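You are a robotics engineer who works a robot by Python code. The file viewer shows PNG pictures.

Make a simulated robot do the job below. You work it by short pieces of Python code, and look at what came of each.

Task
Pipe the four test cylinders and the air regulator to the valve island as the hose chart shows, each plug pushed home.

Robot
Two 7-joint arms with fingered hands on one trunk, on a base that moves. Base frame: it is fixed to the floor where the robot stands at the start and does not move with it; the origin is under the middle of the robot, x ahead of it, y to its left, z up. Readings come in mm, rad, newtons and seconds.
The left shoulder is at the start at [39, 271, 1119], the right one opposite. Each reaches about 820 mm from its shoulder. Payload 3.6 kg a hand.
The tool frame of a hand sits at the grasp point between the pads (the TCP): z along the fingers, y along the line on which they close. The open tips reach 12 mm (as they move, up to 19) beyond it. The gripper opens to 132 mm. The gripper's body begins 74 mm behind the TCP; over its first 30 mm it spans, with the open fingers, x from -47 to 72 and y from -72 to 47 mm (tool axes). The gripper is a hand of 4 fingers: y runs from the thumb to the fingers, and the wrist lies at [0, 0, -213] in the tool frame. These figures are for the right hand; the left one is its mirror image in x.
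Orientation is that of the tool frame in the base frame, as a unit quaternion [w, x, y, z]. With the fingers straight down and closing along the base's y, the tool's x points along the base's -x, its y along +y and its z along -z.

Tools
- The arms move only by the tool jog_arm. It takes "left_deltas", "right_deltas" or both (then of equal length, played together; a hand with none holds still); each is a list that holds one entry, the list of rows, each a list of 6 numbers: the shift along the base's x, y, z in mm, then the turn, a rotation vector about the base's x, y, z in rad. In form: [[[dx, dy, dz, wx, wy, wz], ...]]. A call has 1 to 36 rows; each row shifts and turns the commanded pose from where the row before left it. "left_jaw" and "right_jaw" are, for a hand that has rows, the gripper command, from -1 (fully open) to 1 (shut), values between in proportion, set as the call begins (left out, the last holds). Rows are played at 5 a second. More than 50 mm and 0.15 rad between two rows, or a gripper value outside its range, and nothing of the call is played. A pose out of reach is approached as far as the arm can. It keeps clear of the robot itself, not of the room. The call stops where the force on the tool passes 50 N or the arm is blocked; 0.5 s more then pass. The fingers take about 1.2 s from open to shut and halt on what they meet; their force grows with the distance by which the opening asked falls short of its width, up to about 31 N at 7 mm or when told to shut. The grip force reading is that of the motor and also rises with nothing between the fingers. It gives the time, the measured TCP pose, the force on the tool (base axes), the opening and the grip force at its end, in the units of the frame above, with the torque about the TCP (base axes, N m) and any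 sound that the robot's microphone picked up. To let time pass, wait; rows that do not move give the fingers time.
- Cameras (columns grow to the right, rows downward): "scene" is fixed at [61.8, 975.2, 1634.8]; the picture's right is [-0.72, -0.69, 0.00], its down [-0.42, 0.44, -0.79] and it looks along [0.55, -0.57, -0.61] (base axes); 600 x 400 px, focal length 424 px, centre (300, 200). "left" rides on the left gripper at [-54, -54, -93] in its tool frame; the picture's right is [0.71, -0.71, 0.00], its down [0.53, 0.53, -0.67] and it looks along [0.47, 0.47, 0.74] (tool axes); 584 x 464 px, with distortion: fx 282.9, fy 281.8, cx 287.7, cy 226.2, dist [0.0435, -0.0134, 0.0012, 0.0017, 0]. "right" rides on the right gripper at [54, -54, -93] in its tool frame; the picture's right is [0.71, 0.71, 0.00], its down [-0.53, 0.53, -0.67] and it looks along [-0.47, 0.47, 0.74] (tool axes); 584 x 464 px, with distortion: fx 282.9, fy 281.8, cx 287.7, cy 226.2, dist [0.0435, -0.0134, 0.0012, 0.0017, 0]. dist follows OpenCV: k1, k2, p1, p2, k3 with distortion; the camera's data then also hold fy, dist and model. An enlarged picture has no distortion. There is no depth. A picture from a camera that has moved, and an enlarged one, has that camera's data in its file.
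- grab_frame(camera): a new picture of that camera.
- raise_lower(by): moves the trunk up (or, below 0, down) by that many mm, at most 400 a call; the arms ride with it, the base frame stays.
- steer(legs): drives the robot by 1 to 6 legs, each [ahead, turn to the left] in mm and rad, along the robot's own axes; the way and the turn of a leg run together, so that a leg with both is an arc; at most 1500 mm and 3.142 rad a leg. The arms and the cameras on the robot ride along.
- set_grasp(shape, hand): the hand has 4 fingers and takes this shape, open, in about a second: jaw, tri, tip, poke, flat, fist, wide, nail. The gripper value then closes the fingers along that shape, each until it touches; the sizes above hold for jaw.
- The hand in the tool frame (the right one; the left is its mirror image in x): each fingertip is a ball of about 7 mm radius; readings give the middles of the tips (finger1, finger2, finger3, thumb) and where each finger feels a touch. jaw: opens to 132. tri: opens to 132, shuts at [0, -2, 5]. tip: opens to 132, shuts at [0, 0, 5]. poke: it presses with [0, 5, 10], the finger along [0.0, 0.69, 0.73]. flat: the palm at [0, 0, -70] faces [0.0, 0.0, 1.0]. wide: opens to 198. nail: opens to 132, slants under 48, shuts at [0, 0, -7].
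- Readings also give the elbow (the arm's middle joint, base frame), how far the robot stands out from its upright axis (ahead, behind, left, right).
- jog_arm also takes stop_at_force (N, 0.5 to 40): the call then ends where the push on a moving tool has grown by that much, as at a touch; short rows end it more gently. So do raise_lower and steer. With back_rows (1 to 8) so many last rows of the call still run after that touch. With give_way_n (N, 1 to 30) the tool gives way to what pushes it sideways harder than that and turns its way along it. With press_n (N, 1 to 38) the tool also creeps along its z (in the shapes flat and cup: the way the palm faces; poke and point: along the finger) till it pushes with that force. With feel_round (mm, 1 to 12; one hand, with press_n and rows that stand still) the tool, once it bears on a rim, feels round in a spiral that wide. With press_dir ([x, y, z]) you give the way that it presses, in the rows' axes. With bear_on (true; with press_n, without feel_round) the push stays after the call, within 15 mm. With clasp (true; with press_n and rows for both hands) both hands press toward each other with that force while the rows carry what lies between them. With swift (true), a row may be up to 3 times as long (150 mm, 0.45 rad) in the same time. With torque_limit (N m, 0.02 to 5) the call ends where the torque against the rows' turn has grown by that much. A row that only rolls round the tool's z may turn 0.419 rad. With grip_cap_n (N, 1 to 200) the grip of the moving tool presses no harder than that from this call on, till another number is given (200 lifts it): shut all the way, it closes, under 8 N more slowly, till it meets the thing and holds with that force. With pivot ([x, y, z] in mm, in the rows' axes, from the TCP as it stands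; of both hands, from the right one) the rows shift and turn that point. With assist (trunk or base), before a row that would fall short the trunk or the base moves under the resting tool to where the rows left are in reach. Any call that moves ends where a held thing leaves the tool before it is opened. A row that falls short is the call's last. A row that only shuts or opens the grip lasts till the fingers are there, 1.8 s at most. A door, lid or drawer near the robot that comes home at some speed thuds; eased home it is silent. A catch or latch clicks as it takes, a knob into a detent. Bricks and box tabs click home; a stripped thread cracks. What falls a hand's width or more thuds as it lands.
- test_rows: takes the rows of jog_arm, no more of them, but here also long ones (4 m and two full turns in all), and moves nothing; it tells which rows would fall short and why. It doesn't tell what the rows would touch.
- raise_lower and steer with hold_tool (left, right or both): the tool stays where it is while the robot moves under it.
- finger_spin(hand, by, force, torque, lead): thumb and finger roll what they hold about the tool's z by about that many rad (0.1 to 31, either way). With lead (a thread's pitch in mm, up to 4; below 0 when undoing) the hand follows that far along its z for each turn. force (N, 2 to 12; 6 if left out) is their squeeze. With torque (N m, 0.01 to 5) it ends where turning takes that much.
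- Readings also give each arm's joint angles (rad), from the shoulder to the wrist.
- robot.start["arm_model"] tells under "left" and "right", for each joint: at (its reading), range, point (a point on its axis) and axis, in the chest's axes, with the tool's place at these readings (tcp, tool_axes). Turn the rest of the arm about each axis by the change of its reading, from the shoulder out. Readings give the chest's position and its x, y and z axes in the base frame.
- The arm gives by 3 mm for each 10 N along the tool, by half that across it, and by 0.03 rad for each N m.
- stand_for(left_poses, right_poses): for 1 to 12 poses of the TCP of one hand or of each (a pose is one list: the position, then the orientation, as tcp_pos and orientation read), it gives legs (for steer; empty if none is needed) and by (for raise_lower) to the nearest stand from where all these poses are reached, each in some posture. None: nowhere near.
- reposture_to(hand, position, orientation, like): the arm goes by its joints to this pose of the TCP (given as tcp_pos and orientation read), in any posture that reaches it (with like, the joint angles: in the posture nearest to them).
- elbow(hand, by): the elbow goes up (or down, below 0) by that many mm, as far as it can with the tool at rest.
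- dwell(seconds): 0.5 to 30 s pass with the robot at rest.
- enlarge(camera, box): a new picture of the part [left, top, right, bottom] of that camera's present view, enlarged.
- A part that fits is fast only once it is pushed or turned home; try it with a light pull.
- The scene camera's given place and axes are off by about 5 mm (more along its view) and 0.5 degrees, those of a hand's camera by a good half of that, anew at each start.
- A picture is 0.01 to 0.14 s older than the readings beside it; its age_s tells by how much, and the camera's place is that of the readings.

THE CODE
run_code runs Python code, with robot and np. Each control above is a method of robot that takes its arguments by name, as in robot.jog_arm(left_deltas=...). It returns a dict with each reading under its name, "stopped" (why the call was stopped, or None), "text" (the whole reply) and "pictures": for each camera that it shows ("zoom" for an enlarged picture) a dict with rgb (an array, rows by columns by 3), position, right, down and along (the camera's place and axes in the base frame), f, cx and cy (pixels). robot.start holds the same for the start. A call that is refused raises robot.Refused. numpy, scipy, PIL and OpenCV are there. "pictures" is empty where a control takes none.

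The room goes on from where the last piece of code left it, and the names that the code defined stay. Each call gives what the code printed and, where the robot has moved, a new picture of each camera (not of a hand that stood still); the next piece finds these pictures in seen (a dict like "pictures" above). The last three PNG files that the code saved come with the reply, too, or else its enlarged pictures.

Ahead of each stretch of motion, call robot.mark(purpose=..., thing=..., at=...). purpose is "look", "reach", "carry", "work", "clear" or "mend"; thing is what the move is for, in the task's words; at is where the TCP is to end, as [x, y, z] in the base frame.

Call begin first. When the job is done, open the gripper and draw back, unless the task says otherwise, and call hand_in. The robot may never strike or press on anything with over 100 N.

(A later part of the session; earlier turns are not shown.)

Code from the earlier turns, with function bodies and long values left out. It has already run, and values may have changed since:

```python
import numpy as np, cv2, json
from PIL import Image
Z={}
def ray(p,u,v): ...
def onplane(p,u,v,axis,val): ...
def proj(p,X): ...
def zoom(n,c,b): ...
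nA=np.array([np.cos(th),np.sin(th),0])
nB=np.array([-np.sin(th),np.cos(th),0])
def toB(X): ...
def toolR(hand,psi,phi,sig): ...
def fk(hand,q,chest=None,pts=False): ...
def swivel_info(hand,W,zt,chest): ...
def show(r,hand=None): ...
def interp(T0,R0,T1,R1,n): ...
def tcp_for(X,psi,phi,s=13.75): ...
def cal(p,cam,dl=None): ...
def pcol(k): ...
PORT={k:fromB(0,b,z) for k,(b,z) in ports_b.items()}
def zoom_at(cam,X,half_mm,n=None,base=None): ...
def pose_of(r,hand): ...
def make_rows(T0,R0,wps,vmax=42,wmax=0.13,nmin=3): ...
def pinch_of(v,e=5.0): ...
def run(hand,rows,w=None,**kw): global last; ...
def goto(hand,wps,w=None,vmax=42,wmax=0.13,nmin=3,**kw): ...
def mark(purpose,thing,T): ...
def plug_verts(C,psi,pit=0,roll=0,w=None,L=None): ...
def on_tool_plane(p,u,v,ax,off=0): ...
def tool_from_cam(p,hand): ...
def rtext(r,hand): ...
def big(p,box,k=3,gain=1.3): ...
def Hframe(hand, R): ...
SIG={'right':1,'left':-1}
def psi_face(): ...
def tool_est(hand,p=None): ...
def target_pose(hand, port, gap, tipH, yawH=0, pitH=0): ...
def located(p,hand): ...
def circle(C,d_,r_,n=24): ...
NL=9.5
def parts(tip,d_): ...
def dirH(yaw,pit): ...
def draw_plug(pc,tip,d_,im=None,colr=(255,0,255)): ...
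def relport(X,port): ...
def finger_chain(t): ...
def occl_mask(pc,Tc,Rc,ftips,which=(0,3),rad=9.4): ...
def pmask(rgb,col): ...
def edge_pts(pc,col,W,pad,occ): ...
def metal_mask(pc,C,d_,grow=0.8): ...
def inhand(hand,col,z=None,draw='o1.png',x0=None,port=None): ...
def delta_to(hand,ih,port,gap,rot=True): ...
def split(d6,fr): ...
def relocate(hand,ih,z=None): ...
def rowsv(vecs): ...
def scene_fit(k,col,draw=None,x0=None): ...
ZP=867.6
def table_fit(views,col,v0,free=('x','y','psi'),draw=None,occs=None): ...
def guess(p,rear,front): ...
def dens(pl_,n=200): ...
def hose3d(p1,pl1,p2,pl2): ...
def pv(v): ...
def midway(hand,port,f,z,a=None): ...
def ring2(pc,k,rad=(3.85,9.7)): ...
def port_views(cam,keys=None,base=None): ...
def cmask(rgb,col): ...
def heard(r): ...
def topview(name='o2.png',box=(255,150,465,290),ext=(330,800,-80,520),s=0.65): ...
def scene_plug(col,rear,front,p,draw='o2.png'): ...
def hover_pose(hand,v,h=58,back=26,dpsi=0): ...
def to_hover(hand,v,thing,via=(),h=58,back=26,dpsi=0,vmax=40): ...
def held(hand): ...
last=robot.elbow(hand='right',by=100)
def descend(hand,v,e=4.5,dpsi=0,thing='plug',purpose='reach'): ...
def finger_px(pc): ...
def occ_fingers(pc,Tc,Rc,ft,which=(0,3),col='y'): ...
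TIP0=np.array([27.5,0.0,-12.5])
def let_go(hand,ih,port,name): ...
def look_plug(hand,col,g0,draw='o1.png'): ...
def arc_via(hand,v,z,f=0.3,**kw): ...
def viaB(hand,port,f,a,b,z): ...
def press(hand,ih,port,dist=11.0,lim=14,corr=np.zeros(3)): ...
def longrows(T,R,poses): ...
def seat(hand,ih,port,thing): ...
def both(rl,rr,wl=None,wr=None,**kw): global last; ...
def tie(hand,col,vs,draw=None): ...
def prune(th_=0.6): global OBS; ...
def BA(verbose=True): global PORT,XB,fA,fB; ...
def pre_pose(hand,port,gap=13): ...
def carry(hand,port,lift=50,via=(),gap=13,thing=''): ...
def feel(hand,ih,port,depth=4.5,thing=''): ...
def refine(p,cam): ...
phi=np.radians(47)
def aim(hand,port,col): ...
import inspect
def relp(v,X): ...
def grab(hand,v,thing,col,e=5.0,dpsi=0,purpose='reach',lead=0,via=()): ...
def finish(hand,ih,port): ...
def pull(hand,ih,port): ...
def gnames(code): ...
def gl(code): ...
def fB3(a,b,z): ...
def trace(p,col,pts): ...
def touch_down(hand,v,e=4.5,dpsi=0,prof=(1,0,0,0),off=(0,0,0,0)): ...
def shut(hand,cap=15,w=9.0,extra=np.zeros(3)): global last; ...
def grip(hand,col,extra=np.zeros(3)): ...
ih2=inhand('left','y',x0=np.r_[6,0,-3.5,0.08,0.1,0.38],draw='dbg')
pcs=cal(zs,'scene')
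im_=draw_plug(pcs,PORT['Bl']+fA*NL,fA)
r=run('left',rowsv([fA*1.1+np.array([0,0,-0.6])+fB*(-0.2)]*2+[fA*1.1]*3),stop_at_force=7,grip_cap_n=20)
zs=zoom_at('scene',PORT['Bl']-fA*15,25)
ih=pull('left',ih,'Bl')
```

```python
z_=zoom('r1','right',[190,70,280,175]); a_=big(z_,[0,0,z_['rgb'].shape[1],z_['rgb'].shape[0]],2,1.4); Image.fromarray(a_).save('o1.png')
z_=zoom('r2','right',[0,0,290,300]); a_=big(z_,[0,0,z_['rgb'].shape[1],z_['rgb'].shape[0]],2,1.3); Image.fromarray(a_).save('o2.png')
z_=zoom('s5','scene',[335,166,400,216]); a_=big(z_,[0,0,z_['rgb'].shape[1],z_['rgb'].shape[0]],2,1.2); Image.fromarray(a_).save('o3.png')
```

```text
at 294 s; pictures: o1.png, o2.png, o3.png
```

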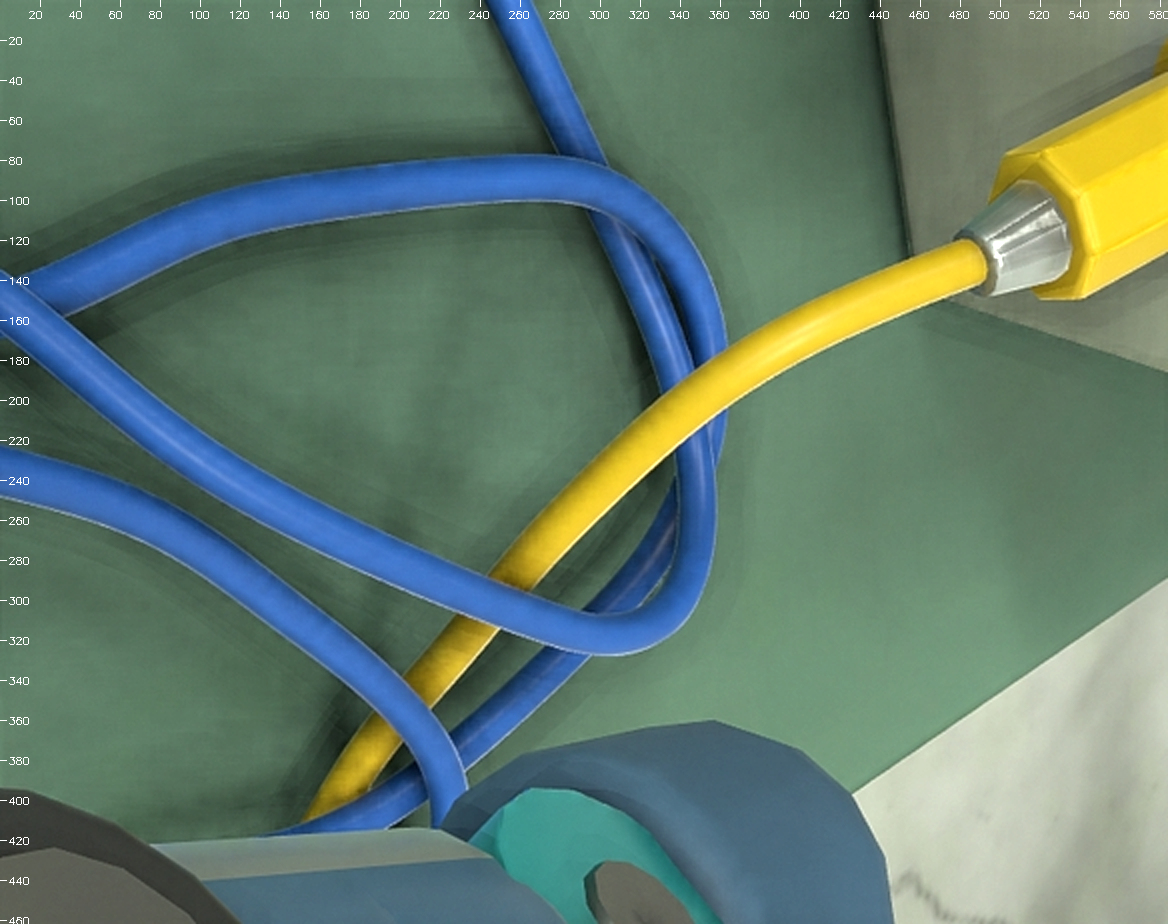

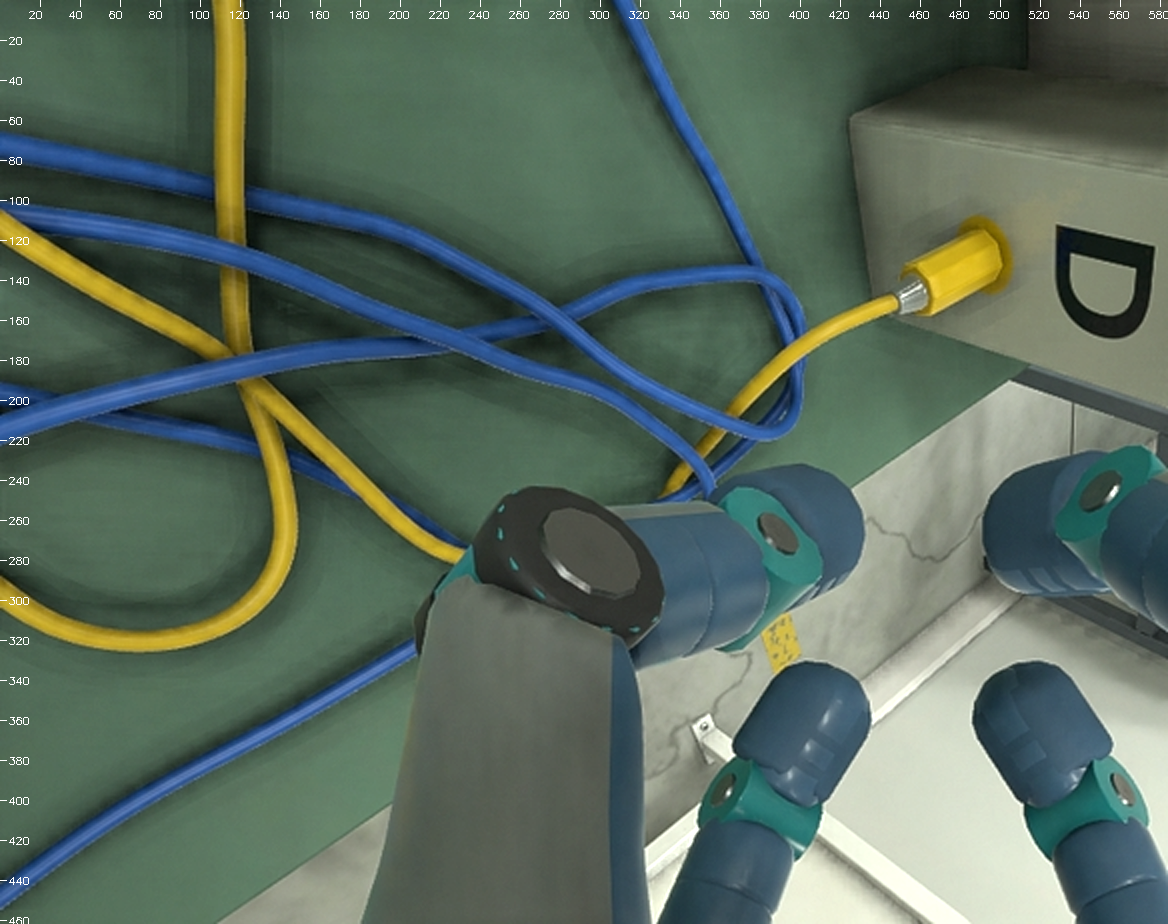

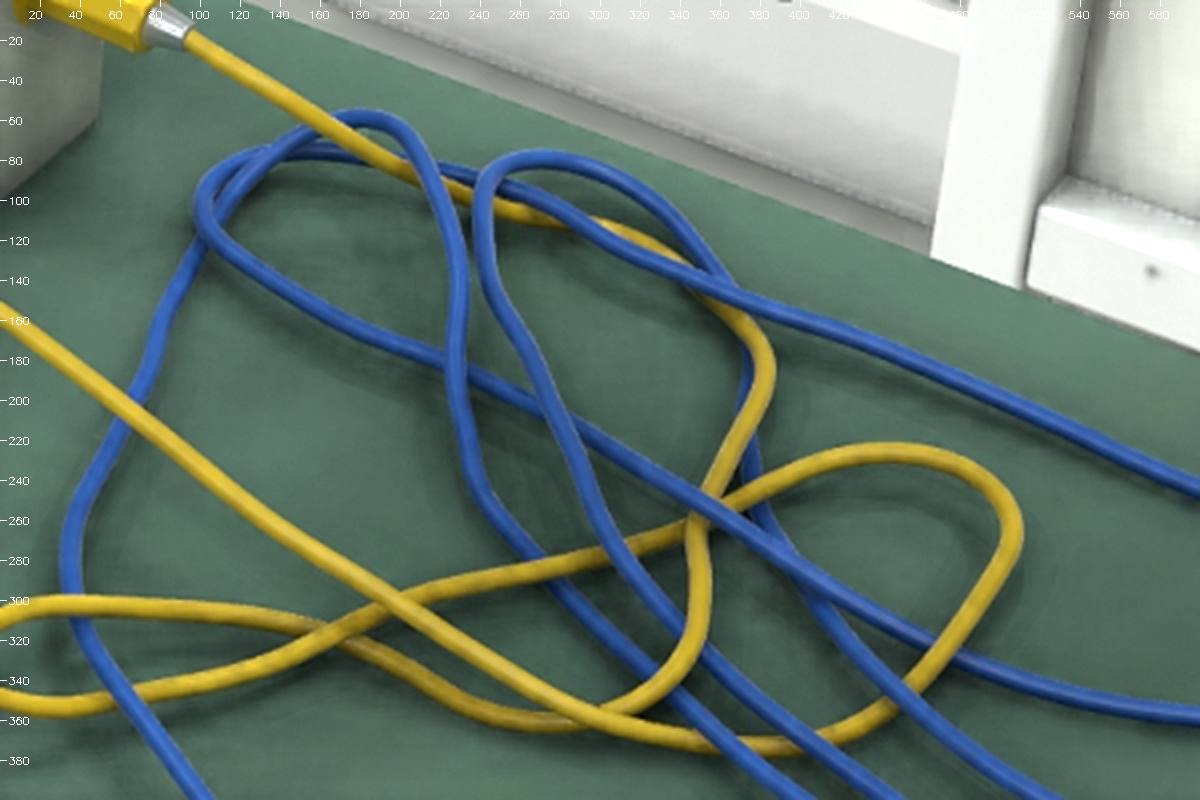

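```python
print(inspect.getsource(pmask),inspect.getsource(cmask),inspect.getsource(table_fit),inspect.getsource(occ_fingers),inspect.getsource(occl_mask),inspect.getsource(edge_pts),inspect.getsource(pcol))
z_=zoom('s6','scene',[305,225,355,263]); Image.fromarray(big(z_,[0,0,z_['rgb'].shape[1],z_['rgb'].shape[0]],2,1.2)).save('o1.png')
hsv=cv2.cvtColor(z_['rgb'],cv2.COLOR_RGB2HSV)
m_=pmask(z_['rgb'],'b'); Image.fromarray((m_>0).astype(np.uint8)*255).save('o2.png')
```

```text
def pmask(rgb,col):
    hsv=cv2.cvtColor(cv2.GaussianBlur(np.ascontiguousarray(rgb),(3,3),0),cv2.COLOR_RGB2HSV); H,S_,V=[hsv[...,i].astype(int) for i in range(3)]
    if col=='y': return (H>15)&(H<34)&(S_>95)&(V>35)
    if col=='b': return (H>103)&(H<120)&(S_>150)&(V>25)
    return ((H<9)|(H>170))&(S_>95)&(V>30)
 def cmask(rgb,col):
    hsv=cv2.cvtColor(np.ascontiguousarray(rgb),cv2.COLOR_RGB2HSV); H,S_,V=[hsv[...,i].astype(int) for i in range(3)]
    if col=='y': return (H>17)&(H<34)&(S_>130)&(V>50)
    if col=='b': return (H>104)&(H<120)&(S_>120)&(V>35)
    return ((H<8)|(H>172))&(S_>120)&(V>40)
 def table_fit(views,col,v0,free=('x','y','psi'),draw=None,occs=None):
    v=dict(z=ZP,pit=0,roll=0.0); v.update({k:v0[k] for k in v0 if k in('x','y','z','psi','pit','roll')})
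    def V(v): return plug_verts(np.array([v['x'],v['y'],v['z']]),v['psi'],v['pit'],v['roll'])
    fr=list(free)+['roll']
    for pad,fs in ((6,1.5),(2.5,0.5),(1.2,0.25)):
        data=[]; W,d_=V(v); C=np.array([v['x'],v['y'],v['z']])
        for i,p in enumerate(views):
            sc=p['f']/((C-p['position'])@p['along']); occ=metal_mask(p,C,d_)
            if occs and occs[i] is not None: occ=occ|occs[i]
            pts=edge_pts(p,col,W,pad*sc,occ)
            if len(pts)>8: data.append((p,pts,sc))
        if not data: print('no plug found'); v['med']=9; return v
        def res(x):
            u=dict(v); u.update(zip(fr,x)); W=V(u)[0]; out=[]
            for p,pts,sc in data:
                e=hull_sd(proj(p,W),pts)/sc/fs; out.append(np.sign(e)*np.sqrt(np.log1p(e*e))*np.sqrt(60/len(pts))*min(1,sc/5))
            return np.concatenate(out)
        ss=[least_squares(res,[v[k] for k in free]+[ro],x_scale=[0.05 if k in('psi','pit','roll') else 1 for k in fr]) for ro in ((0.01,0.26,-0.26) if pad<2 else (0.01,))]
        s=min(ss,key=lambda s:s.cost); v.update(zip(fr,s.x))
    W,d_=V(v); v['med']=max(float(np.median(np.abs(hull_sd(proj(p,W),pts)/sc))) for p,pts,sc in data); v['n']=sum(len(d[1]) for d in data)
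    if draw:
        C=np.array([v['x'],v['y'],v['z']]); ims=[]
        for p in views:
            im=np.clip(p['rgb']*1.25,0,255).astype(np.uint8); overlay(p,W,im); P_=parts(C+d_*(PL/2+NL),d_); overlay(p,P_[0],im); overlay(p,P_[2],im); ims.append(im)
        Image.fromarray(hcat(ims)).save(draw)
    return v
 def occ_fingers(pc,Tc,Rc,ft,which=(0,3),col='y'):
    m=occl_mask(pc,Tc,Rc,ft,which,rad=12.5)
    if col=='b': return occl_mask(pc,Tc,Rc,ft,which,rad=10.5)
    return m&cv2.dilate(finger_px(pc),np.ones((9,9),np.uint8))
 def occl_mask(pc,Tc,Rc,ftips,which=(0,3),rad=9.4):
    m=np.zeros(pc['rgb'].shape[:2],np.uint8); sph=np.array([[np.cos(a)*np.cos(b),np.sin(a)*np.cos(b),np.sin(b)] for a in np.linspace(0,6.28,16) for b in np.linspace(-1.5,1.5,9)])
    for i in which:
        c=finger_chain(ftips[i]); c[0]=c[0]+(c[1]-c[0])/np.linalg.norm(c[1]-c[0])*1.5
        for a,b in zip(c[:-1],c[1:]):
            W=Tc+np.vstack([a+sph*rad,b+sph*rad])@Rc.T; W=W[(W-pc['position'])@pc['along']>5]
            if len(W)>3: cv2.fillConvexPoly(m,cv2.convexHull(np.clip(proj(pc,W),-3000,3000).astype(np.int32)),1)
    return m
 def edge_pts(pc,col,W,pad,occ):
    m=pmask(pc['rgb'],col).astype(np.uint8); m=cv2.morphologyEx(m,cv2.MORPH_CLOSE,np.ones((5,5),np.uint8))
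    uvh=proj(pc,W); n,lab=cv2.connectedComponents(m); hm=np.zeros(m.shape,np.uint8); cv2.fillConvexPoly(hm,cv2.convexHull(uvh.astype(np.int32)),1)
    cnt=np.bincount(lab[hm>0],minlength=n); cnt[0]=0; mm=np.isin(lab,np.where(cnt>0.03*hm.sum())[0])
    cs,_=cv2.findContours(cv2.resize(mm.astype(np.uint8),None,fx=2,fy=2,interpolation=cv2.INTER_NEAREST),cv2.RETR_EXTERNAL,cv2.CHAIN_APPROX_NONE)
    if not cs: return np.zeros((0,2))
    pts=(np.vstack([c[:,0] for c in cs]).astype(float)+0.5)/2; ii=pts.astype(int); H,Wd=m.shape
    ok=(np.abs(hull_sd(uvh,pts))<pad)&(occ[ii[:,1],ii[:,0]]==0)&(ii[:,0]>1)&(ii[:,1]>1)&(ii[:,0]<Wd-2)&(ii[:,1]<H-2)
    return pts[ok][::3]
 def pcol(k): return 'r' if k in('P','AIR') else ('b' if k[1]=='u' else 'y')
at 294 s; pictures: o1.png, o2.png
```

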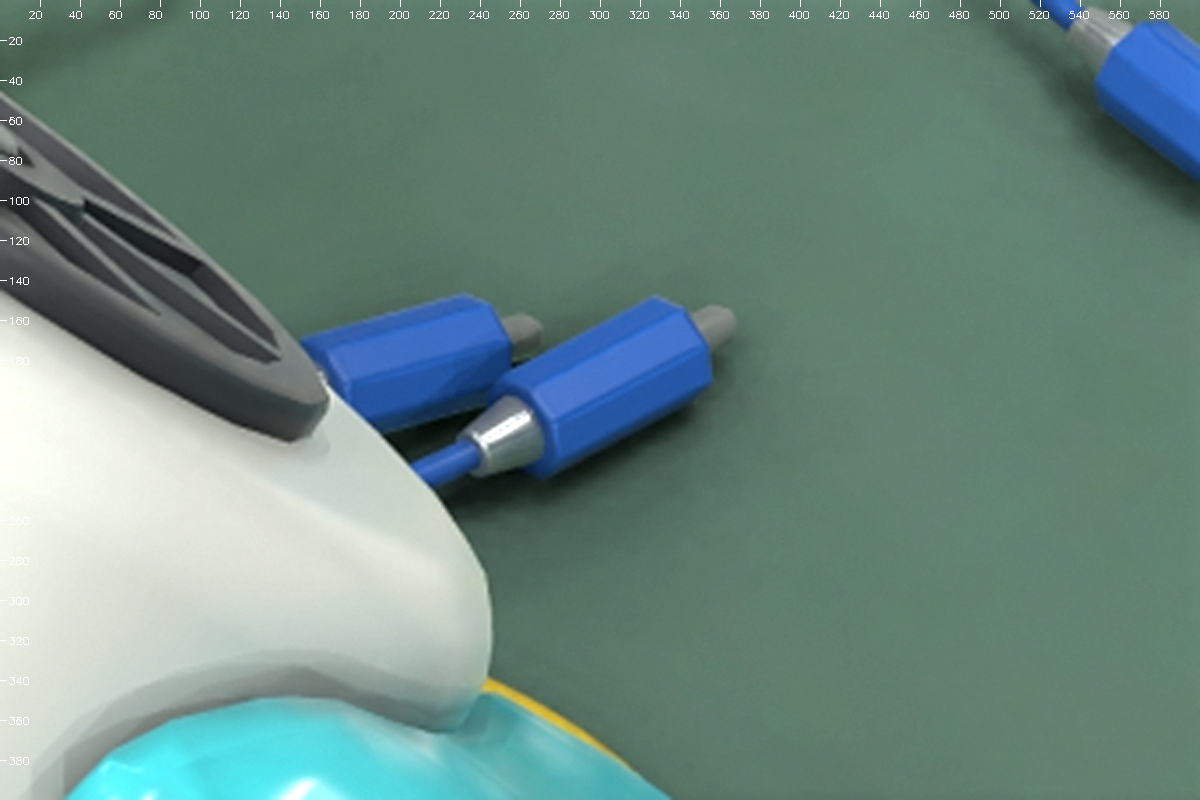

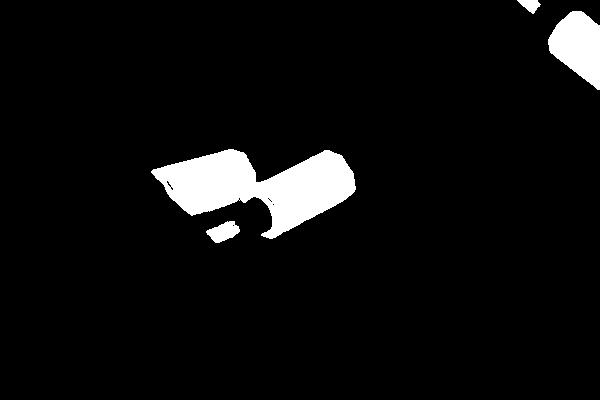

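```python
s6=cal(Z['s6'],'scene')
vR=scene_plug('b',(260,212),(340,170),s6,draw='o1.png'); vF=scene_plug('b',(168,192),(243,170),s6,draw='o2.png')
print('R rel F',relp(vF,np.array([pinch_of(vR,0),pinch_of(vR,25.5)])),'F rel R',relp(vR,np.array([pinch_of(vF,0),pinch_of(vF,25.5),pinch_of(vF,35)])))
T_,R_=pose_of(last,'left')
for v_ in (vF,vR):
    Rg=toolR('left',v_['psi'],phi,SIG['left']); Tg=tcp_for(pinch_of(v_,5),v_['psi'],phi,s=13.7)
    for port in ('1u','Bu'):
        Tp,Rp=target_pose('left',port,-9,TIP0)
        print(port,robot.test_rows(left_deltas=[longrows(T_,R_,[(T_-30*fA+[0,0,40],R_),(Tg+[0,0,50],Rg),(Tg,Rg),(Tp-30*fA,Rp),(Tp,Rp)])])['text'][:400])
```

```text
scene {'z': 867.6, 'pit': 0.0, 'roll': -11.37, 'x': 573.64, 'y': 336.87, 'psi': -100.2, 'med': 0.13, 'n': 101.0} B [-161.4   -8.6    7.6]
scene {'z': 867.6, 'pit': 0.0, 'roll': -2.85, 'x': 591.97, 'y': 348.53, 'psi': -115.33, 'med': 0.14, 'n': 77.0} B [-141.7    0.5    7.6]
R rel F [[ 13.8 -14.9   0. ]
 [ 38.4  -8.3   0. ]] F rel R [[-19.3  19.3   0. ]
 [  5.3  12.7   0. ]
 [ 14.5  10.2   0. ]]
1u every row is in reach
left fingertips at the last pose, as now bent (base frame): [[711.0, 404.0, 970.0], [709.0, 411.0, 969.0], [701.0, 418.0, 956.0], [704.0, 400.0, 960.0]]
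Bu every row is in reach
left fingertips at the last pose, as now bent (base frame): [[690.0, 544.0, 1000.0], [688.0, 550.0, 999.0], [681.0, 558.0, 986.0], [684.0, 539.0, 990.0]]
1u every row is in reach
left fingertips at the last pose, as now bent (base frame): [[711.0, 404.0, 970.0], [709.0, 411.0, 969.0], [701.0, 418.0, 956.0], [704.0, 400.0, 960.0]]
Bu every row is in reach
left fingertips at the last pose, as now bent (base frame): [[690.0, 544.0, 1000.0], [688.0, 550.0, 999.0], [681.0, 558.0, 986.0], [684.0, 539.0, 990.0]]
at 294 s; pictures: scene, o1.png, o2.png
```

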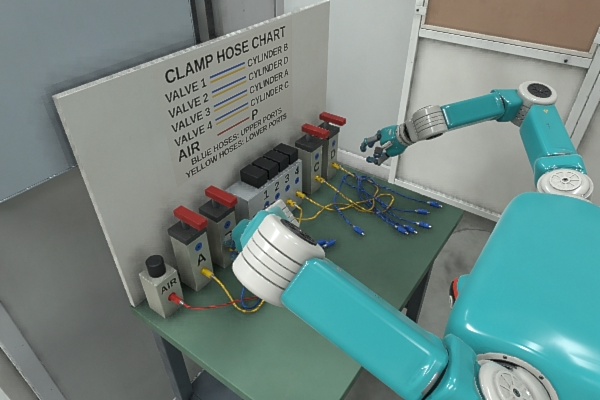

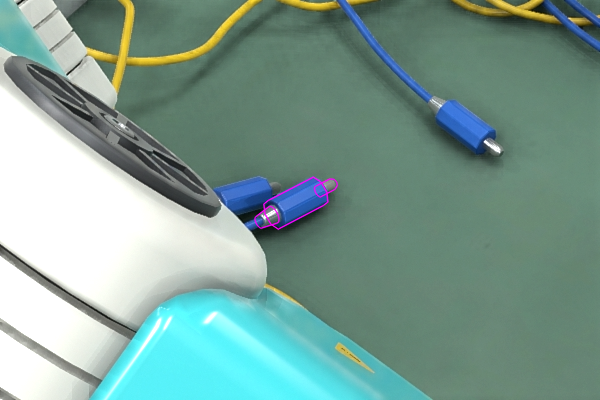

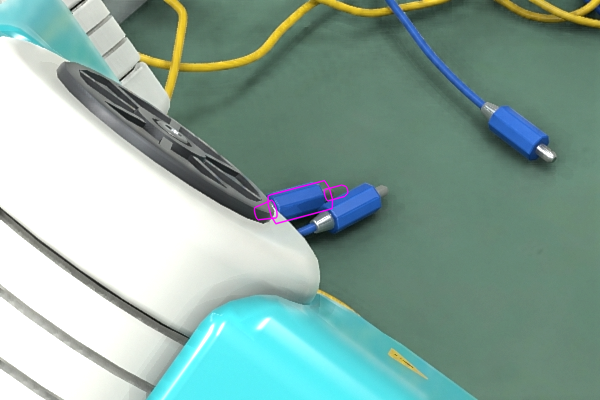

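```python
z_=zoom('s7','scene',[160,135,300,250]); Image.fromarray(big(z_,[0,0,z_['rgb'].shape[1],z_['rgb'].shape[0]],2,1.0)).save('o1.png')
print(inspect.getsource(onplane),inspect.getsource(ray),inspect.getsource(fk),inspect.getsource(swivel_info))
print(robot.start['arm_model']['left'])
```

```text
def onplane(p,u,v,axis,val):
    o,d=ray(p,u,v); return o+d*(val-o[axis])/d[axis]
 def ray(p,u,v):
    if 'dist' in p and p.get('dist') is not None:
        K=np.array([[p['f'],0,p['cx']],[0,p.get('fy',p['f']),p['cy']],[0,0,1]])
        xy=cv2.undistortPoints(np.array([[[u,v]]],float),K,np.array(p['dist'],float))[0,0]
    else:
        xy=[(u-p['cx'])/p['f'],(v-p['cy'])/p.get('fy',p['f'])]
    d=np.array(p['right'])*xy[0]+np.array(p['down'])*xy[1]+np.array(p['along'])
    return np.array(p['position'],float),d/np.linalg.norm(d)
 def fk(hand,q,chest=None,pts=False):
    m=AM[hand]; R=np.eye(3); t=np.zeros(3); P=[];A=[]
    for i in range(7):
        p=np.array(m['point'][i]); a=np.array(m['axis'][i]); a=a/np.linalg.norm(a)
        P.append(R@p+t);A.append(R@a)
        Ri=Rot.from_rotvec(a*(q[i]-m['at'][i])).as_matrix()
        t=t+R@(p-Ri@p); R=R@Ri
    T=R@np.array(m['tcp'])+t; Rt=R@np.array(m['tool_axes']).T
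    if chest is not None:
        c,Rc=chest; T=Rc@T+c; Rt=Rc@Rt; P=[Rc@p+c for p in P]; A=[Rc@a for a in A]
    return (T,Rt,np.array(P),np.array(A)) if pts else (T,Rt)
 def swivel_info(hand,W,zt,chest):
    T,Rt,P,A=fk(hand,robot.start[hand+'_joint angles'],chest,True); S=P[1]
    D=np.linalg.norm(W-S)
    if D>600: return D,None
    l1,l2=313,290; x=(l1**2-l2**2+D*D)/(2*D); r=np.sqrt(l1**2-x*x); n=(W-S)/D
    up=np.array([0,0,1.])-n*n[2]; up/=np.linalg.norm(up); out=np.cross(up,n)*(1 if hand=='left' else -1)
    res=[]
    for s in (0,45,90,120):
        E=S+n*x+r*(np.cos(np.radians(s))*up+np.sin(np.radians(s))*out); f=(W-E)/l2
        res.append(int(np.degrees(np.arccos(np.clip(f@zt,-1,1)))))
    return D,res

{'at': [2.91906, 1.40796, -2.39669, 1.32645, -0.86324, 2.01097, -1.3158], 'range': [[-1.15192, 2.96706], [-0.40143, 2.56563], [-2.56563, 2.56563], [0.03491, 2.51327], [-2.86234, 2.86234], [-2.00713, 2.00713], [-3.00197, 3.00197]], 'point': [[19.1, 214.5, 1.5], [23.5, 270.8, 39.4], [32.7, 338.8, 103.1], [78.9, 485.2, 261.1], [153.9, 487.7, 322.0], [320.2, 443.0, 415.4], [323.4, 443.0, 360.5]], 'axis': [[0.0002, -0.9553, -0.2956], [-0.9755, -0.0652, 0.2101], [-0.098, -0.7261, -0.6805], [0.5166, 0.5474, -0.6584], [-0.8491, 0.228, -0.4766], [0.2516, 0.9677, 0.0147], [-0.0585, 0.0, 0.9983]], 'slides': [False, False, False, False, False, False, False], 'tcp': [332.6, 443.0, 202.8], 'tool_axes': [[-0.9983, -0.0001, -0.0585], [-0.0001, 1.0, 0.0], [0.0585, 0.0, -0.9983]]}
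at 294 s; pictures: o1.png
```

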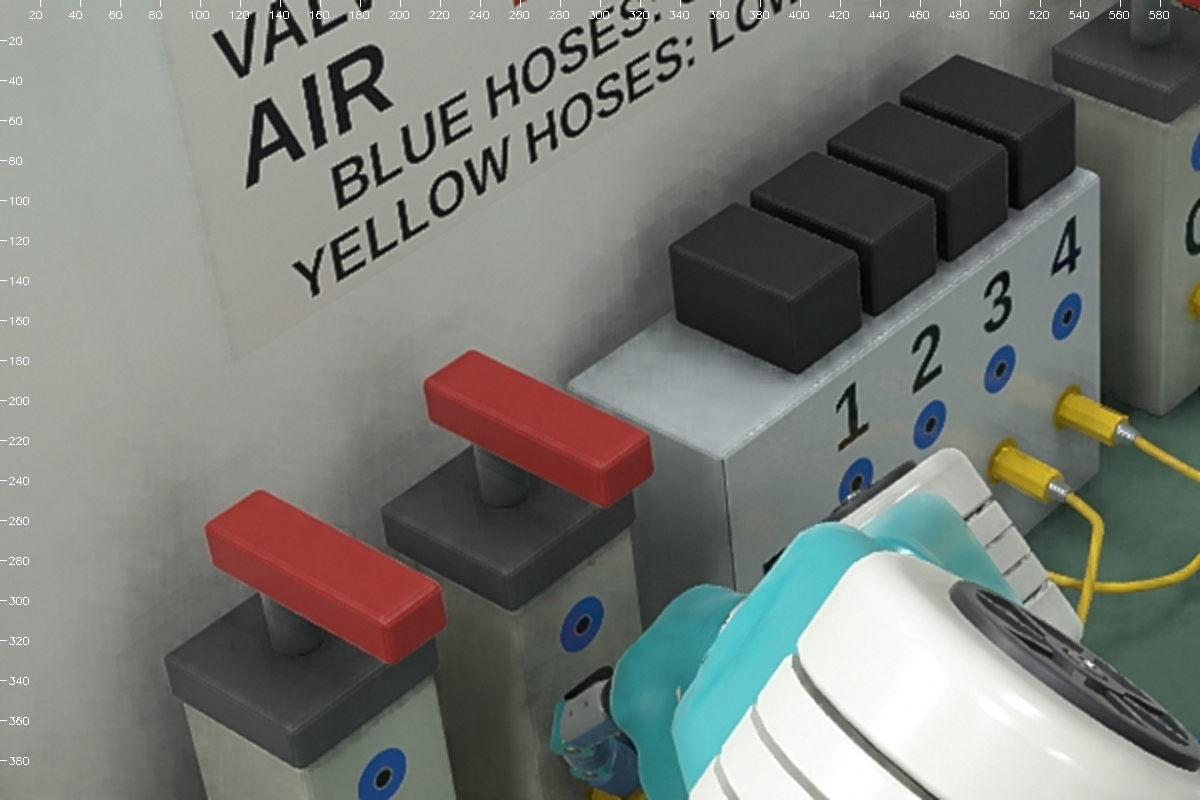

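```python
s7=cal(Z['s7'],'scene')
def on_b(p,u,v,b):
    o,d=ray(p,u,v); t=(b-toB(o)[1])/(d@nB); return toB(o+t*d)
def on_a(p,u,v,a):
    o,d=ray(p,u,v); t=(a-toB(o)[0])/(d@nA); return toB(o+t*d)
for nm,(u_,v_),b_ in [('B front top left',(300,232),196),('B front bot left',(303,253),196),('B front top right',(324,216),174),('B rear top left',(212,193),196)]: print(nm,on_b(s7,u_,v_,b_))
for nm,(u_,v_),a_ in [('cap B top left',(255,287),-3),('cap B bot left',(257,305),-3),('cap right',(318,263),-3),('island top left',(362,229),0),('island top right',(549,88),2),('coil1 top',(396,153),6),('coil 1 r',(428,127),6)]: print(nm,on_a(s7,u_,v_,a_))
def chest_now():
    import re
    t=last['text']; c=np.array(eval(re.search(r'chest position: (\[.*\])',t).group(1))); A=np.array(eval(re.search(r'chest axes: (\[.*\])',t).group(1))); return c,A.T
Tq,Rq,Pq,Aq=fk('left',last['left_joint angles'],chest_now(),True); print(np.round([toB(p_) for p_ in Pq]),toB(Tq),toB(last['left_tcp_pos']))
print([(np.round(Rq.T@(p_-Tq)).tolist()) for p_ in Pq[4:]])
for v_ in (vF,vR):
    Rg=toolR('left',v_['psi'],phi,SIG['left']); Tg=tcp_for(pinch_of(v_,5),v_['psi'],phi,s=13.7); print([np.round(toB(Tg-Rg[:,2]*s_)).tolist() for s_ in (0,90,158,213)])
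```

```text
B front top left [-30.4 196.  213. ]
B front bot left [-30.7 196.  196.5]
B front top right [-29.7 174.  211.6]
B rear top left [ 48.1 196.  208.6]
cap B top left [ -3. 215. 168.]
cap B bot left [ -3.  215.7 153.4]
cap right [ -3.  159.5 151.3]
island top left [ -0.  112.8 149.5]
island top right [   2.  -107.   151.1]
coil1 top [  6.  67. 185.]
coil 1 r [  6.   32.3 187.9]
[[-627.  287.  221.]
 [-608.  346.  248.]
 [-526.  364.  290.]
 [-322.  385.  371.]
 [-253.  329.  333.]
 [-160.  196.  224.]
 [-122.  193.  183.]] [-16.2 185.   66.4] [-15.9 184.9  63.9]
[[89.0, 87.0, -364.0], [-0.0, -0.0, -213.0], [-0.0, 0.0, -158.0]]
[[-141.0, 2.0, 21.0], [-105.0, 57.0, 82.0], [-78.0, 99.0, 129.0], [-56.0, 133.0, 166.0]]
[[-161.0, -7.0, 21.0], [-141.0, 56.0, 82.0], [-125.0, 103.0, 129.0], [-113.0, 142.0, 166.0]]
at 294 s; pictures: none, as the robot has not moved
```

```python
let_go('left',ih,'Bl','Y2b')
ph_=np.radians(24); psi=vR['psi']+np.radians(3); Rh=toolR('left',psi,ph_,SIG['left']); Th=tcp_for(pinch_of(vR,20)+[0,0,62]-dirH(psi,0)*22,psi,ph_,s=8)
T_,R_=pose_of(last,'left'); Rm=interp(T_,R_,Th,Rh,100)[25][1]
wps=[(fB3(-95,150,112),Rm),(Th,Rh)]
print(robot.test_rows(left_deltas=[make_rows(T_,R_,wps,38)[:36]])['text'][:200],toB(Th))
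mark('reach','blue hose plug for cylinder B upper',Th-[0,0,55]); r=goto('left',wps,w=29,vmax=38); show(r,'left')
zl=zoom('l1','left',[220,60,440,235]); Image.fromarray(big(zl,[0,0,zl['rgb'].shape[1],zl['rgb'].shape[0]],2,1.2)).save('o1.png')
zoom('s3','scene',[215,205,365,320]); Image.fromarray(big(Z['s3'],[0,0,600,400],2,1.1)).save('o2.png')
```

```text
slide None [4.6, 2.2, 0.9]
let go: None [1.1, -0.9, 0.2] [] 28.9
left hand would fall short: row 16 (row 16: joint 7 at its end (1 is at the shoulder); short by 7.0 mm and 0.052 rad; another posture of the arm reaches the last pose; with assist the robot looks for  [-159.4    0.7   77.4]
stopped: None t 299.9
left tcp [579.1, 356.4, 938.8] B [-153.4   10.    78.8] F [-0.7, -0.4, -0.1] w 29.0 gf 0.0 q [1.566, 0.347, -1.063, 1.176, -1.447, 1.389, -3.011] elb [395.8, 661.9, 1092.5]
   tips [[-20.4, 0.1, 5.1], [-0.3, 21.6, 6.5], [20.3, -0.2, 4.6], [0.7, -21.0, 5.6]] []
at 300 s; pictures: scene, left, o1.png, o2.png
```

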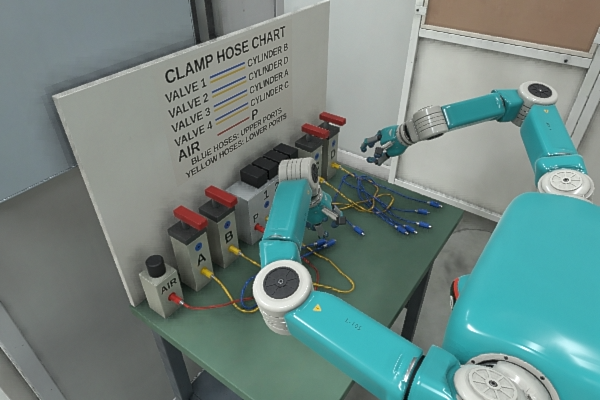

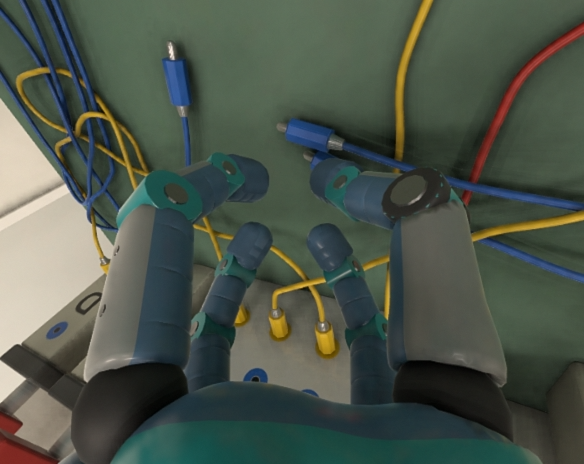

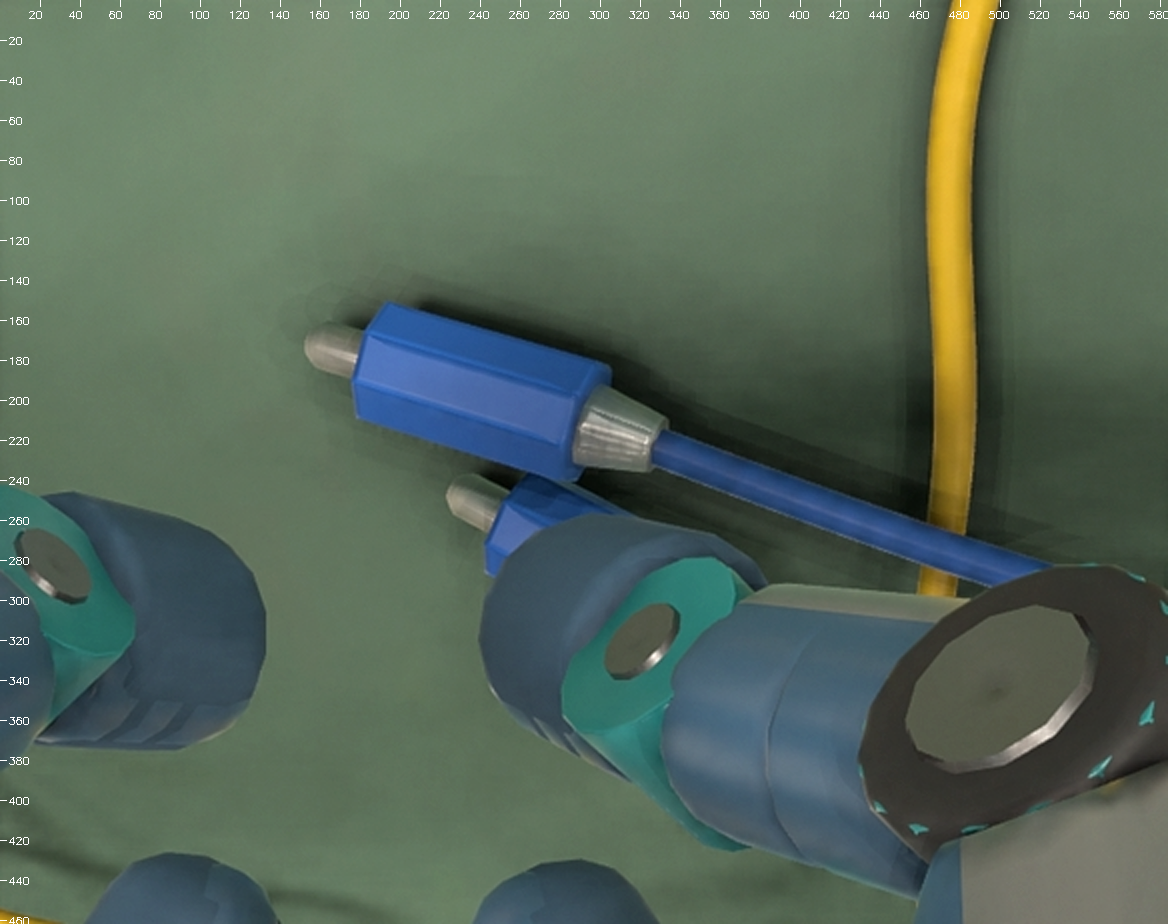

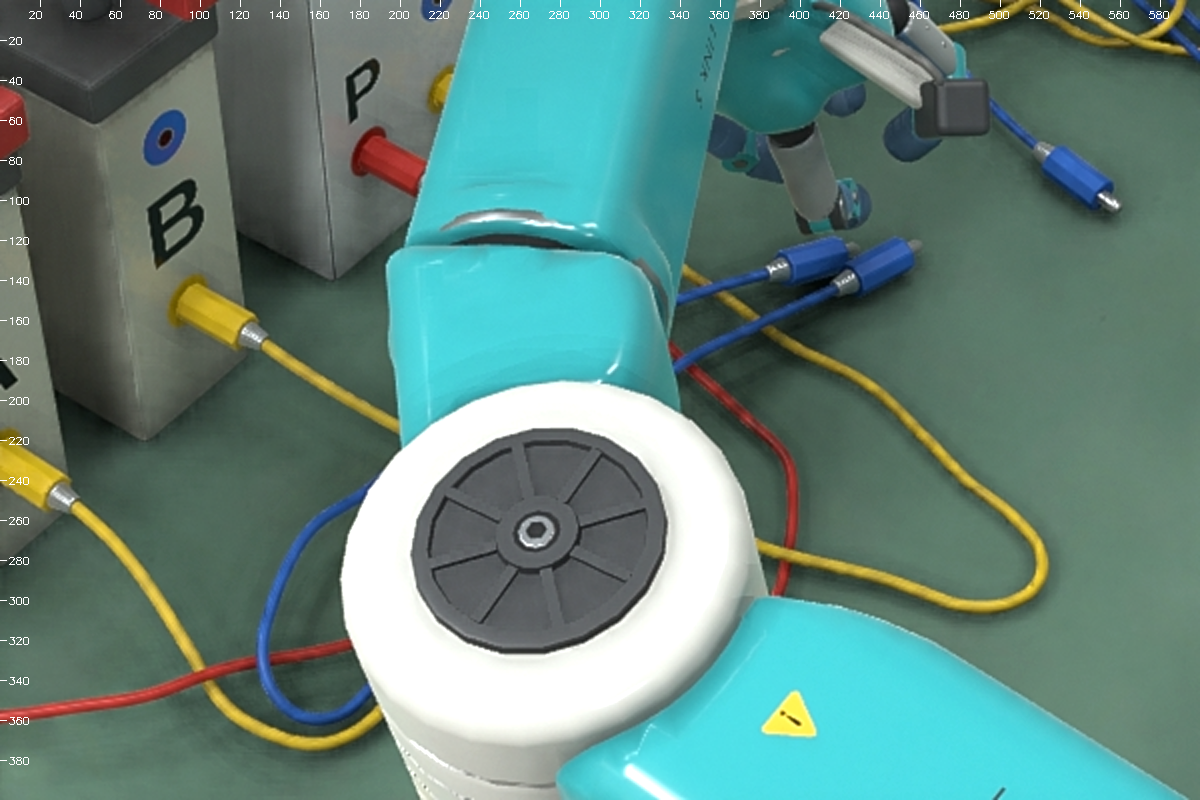

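```python
port_views('left')
s3=cal(Z['s3'],'scene')
zs=cal(zoom_at('scene',[583,343,ZP],30),'scene')
base=robot.grab_frame(camera='left')['pictures']['left']; zr=zoom_at('left',[583,343,ZP],32,base=base); pc,Tc,Rc,n=located(zr,'left')
occ=occ_fingers(pc,Tc,Rc,last['left_fingertips'],(0,1,2,3),'b')
def plug_mask(p,v,grow=2):
    W,_=plug_verts(np.array([v['x'],v['y'],ZP]),v['psi'],0,0); m=np.zeros(p['rgb'].shape[:2],np.uint8); cv2.fillConvexPoly(m,cv2.convexHull(proj(p,W).astype(np.int32)),1); return cv2.dilate(m,np.ones((2*grow+1,)*2,np.uint8))
gF=guess(s3,(393,132),(420,124)); print(gF)
vR=table_fit([pc,zs],'b',vR,draw='o1.png',occs=[occ,None]); print(pv(vR),toB([vR['x'],vR['y'],ZP]))
vF=table_fit([pc,zs],'b',gF,draw='o2.png',occs=[occ|plug_mask(pc,vR,4),plug_mask(zs,vR,3)]); print(pv(vF),toB([vF['x'],vF['y'],ZP]))
vR['Tc']=Tc; vR['Rc']=Rc
print('F rel R',relp(vR,np.array([pinch_of(vF,0),pinch_of(vF,25.5),pinch_of(vF,35)])))
print(last['text'][-700:])
```

```text
left [('3u', [-0.3, -0.2], 0.6, np.float64(1.0))]
{'x': np.float64(595.1387369047598), 'y': np.float64(348.5984344551696), 'psi': np.float64(-1.9729930642453835)}
{'z': 867.6, 'pit': 0.0, 'roll': -13.09, 'x': 573.3, 'y': 336.63, 'psi': -98.84, 'med': 0.43, 'n': 472.0} [-161.8   -8.8    7.6]
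{'z': 867.6, 'pit': 0.0, 'roll': -2.63, 'x': 593.29, 'y': 351.53, 'psi': -110.56, 'med': 0.25, 'n': 219.0} [-140.     3.3    7.6]
F rel R [[-22.5  20.1   0. ]
 [  2.4  14.9   0. ]
 [ 11.8  12.9   0. ]]
t_orientation: [0.151, 0.847, 0.351, 0.369]
right_wrist_force: [0.3, 0.7, 0.6]
right_torque: [-0.01, 0.02, 0.03]
right_grip_width: 27.1
right_finger_force: 0.0
right_shape: jaw
right_fingertips: [[20.8, -0.7, 5.3], [-0.2, 19.7, 5.2], [-21.0, 0.4, 6.5], [-0.4, -20.2, 6.1]]
right_joint angles: [1.424, 1.497, -1.18, 2.189, 1.0, -1.239, 2.101]
right_elbow: [342.5, -164.3, 1161.9]
left joints allow a turn about the tool's z of: [0.0, -6.109]
trunk travel left (down, up): [-358.0, 318.0]
robot x, y, heading: [70.7, 353.8, 0.146]
stands out: [570.0, 260.0, 349.0, 618.0]
chest position: [84.3, 351.2, 1081.0]
chest axes: [[0.9879, 0.1435, -0.0595], [-0.1437, 0.9896, 0.0002], [0.0589, 0.0084, 0.9982]]
at 300 s; pictures: o1.png, o2.png
```

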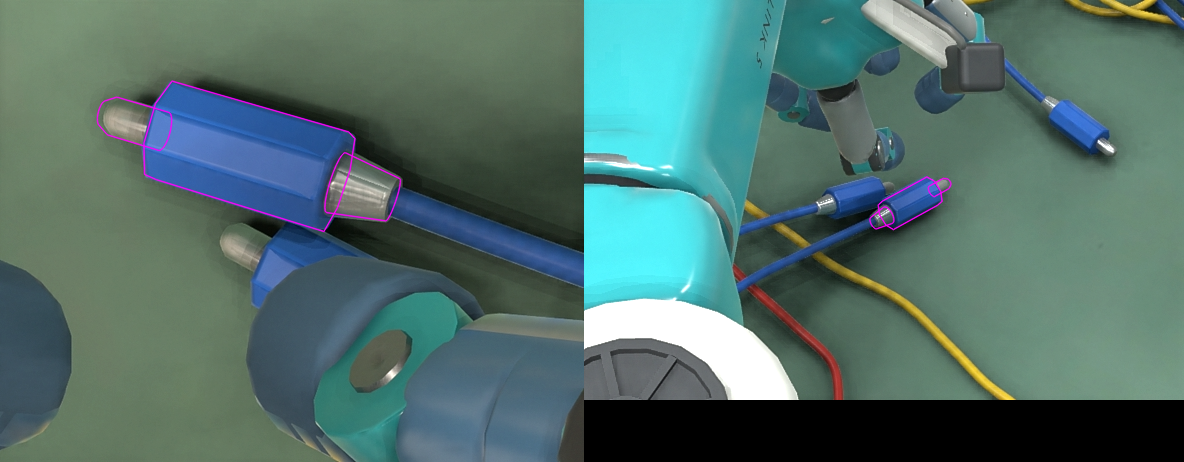

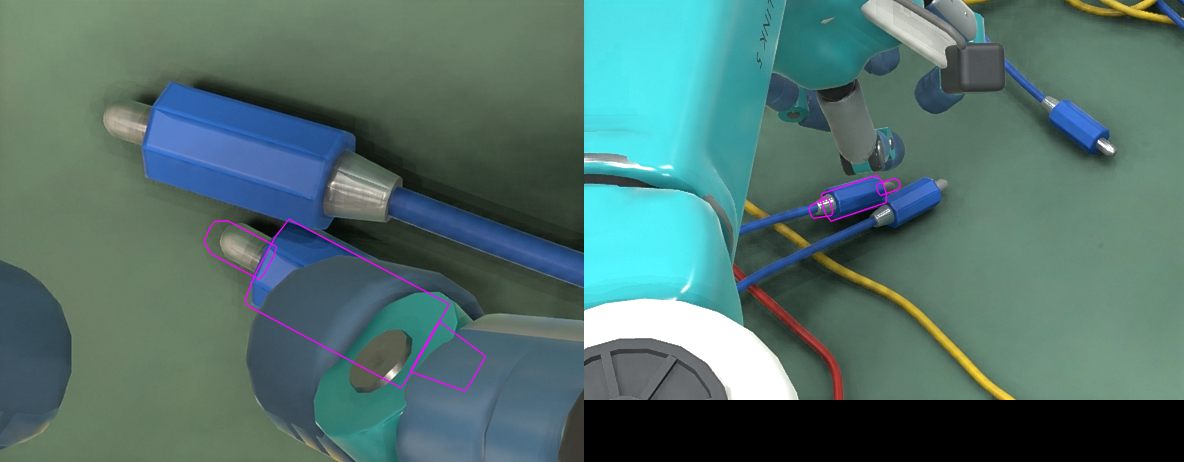

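```python
def tip_pose(hand,X,psi,ph,side,w=29):
    # hand pose that puts the left (side=+1) or right (-1) rear tip's middle at X
    r_=w/2+7; n_=np.array([-np.sin(psi),np.cos(psi),0]); return tcp_for(np.array(X)-side*n_*r_/2**.5,psi,ph,s=r_/2**.5),toolR(hand,psi,ph,SIG[hand])
def inplug(v,ax,lat,up):
    d=dirH(v['psi'],0); n_=np.array([-d[1],d[0],0]); return pinch_of(v,5)+d*ax+n_*lat+np.array([0,0,up])
s3=cal(Z['s3'],'scene')
for nm,pts in (('R hose',[(418,146),(400,153),(380,163),(360,173)]),('F hose',[(382,138),(360,144),(340,150)]),('Y2',[(345,136),(370,156),(400,175),(430,192),(460,222)])):
    print(nm,np.round(relp(vR,np.array([onplane(s3,u_,v_,2,866 if nm!='Y2' else 863) for u_,v_ in pts]))).tolist())
pa=tip_pose('left',inplug(vR,-35,11.5,24),np.radians(-90),np.radians(42),1); pb=tip_pose('left',inplug(vR,-35,11.5,1.5),np.radians(-90),np.radians(42),1)
pc_=tip_pose('left',inplug(vR,-31,-4,1.5),np.radians(-86),np.radians(44),1); pd=tip_pose('left',inplug(vR,-18,-24,1.5),np.radians(-76),np.radians(46),1)
print(robot.test_rows(left_deltas=[longrows(Tc,Rc,[pa,pb,pc_,pd])])['text'][:300]); print([np.round(toB(p_[0]-213*p_[1][:,2])) for p_ in (pa,pb,pd)])
```

```text
R hose [[-12.0, 1.0, -2.0], [-27.0, 3.0, -2.0], [-45.0, 4.0, -2.0], [-63.0, 5.0, -2.0]]
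F hose [[-28.0, 24.0, -2.0], [-45.0, 29.0, -2.0], [-61.0, 32.0, -2.0]]
Y2 [[-47.0, 45.0, -5.0], [-45.0, 16.0, -5.0], [-40.0, -12.0, -5.0], [-33.0, -39.0, -5.0], [-35.0, -74.0, -5.0]]
left hand would fall short: row 1, 2 (row 1: joint 7 at its end (1 is at the shoulder); short by 22.0 mm and 0.192 rad; another posture of the arm reaches the last pose; with assist the robot looks for a place from which the rows are in reach)
left fingertips at the last pose, as now bent (base fram
[array([-136.,  164.,  204.]), array([-136.,  164.,  181.]), array([-209.,  166.,  171.])]
at 300 s; pictures: scene
```

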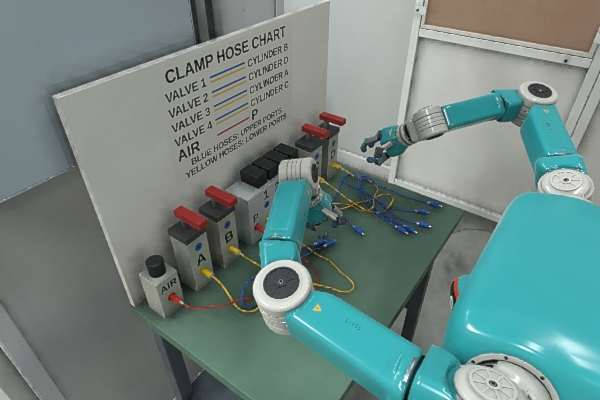

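```python
rad=np.radians
pa=tip_pose('left',inplug(vR,-32,13,22),rad(-76),rad(40),1); pb=tip_pose('left',inplug(vR,-32,13,2.2),rad(-76),rad(41),1)
pc_=tip_pose('left',inplug(vR,-28,-3,2.0),rad(-73),rad(43),1); pd=tip_pose('left',inplug(vR,-17,-24,1.5),rad(-66),rad(46),1)
t=robot.test_rows(left_deltas=[longrows(Tc,Rc,[pa,pb,pc_,pd])])['text'][:300]; print(t)
if t.startswith('every'):
    mark('reach','blue hose plug for cylinder B upper',pd[0])
    r=run('left',make_rows(Tc,Rc,[pa],vmax=25),w=29); Te,Re=tool_est('left'); print('tips',relp(vR,Te+np.array(last['left_fingertips'])@Re.T))
    r=run('left',make_rows(Te,Re,[pb],vmax=9),stop_at_force=3); Te,Re=tool_est('left'); print(r['stopped'],r['left_wrist_force'],'tips',relp(vR,Te+np.array(last['left_fingertips'])@Re.T))
    mark('work','part the two blue plugs',pd[0])
    r=run('left',make_rows(Te,Re,[pc_,pd],vmax=10)); Te,Re=tool_est('left'); print(r['stopped'],r['left_wrist_force'],'tips',relp(vR,Te+np.array(last['left_fingertips'])@Re.T),r['left_joint angles'],r['left_elbow'])
    zl=zoom('l1','left',[200,90,400,270]); Image.fromarray(big(zl,[0,0,zl['rgb'].shape[1],zl['rgb'].shape[0]],2,1.2)).save('o1.png')
    zoom('s3','scene',[285,220,360,275]); Image.fromarray(big(Z['s3'],[0,0,600,400],2,1.1)).save('o2.png')
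```

```text
every row is in reach
left fingertips at the last pose, as now bent (base frame): [[533.0, 334.0, 892.0], [561.0, 345.0, 891.0], [552.0, 365.0, 870.0], [525.0, 353.0, 870.0]]
tips [[  0.6  -6.4  40.4]
 [ -9.2  21.4  39.9]
 [-31.2  11.2  22.1]
 [-20.2 -15.1  20.9]]
None [0.4, -0.4, 0.4] tips [[  0.2  -5.4  23.2]
 [ -9.6  22.4  22.7]
 [-31.3  12.4   4.5]
 [-20.3 -14.    3.2]]
None [-0.4, 0.1, 0.0] tips [[ 16.5 -37.7  22.7]
 [  1.9 -12.2  22.4]
 [-16.2 -25.1   2.2]
 [ -0.5 -48.9   1. ]] [1.223, 0.552, -1.08, 1.768, -1.929, 0.906, -2.246] [357.0, 753.1, 1003.2]
at 305 s; pictures: scene, left, o1.png, o2.png
```

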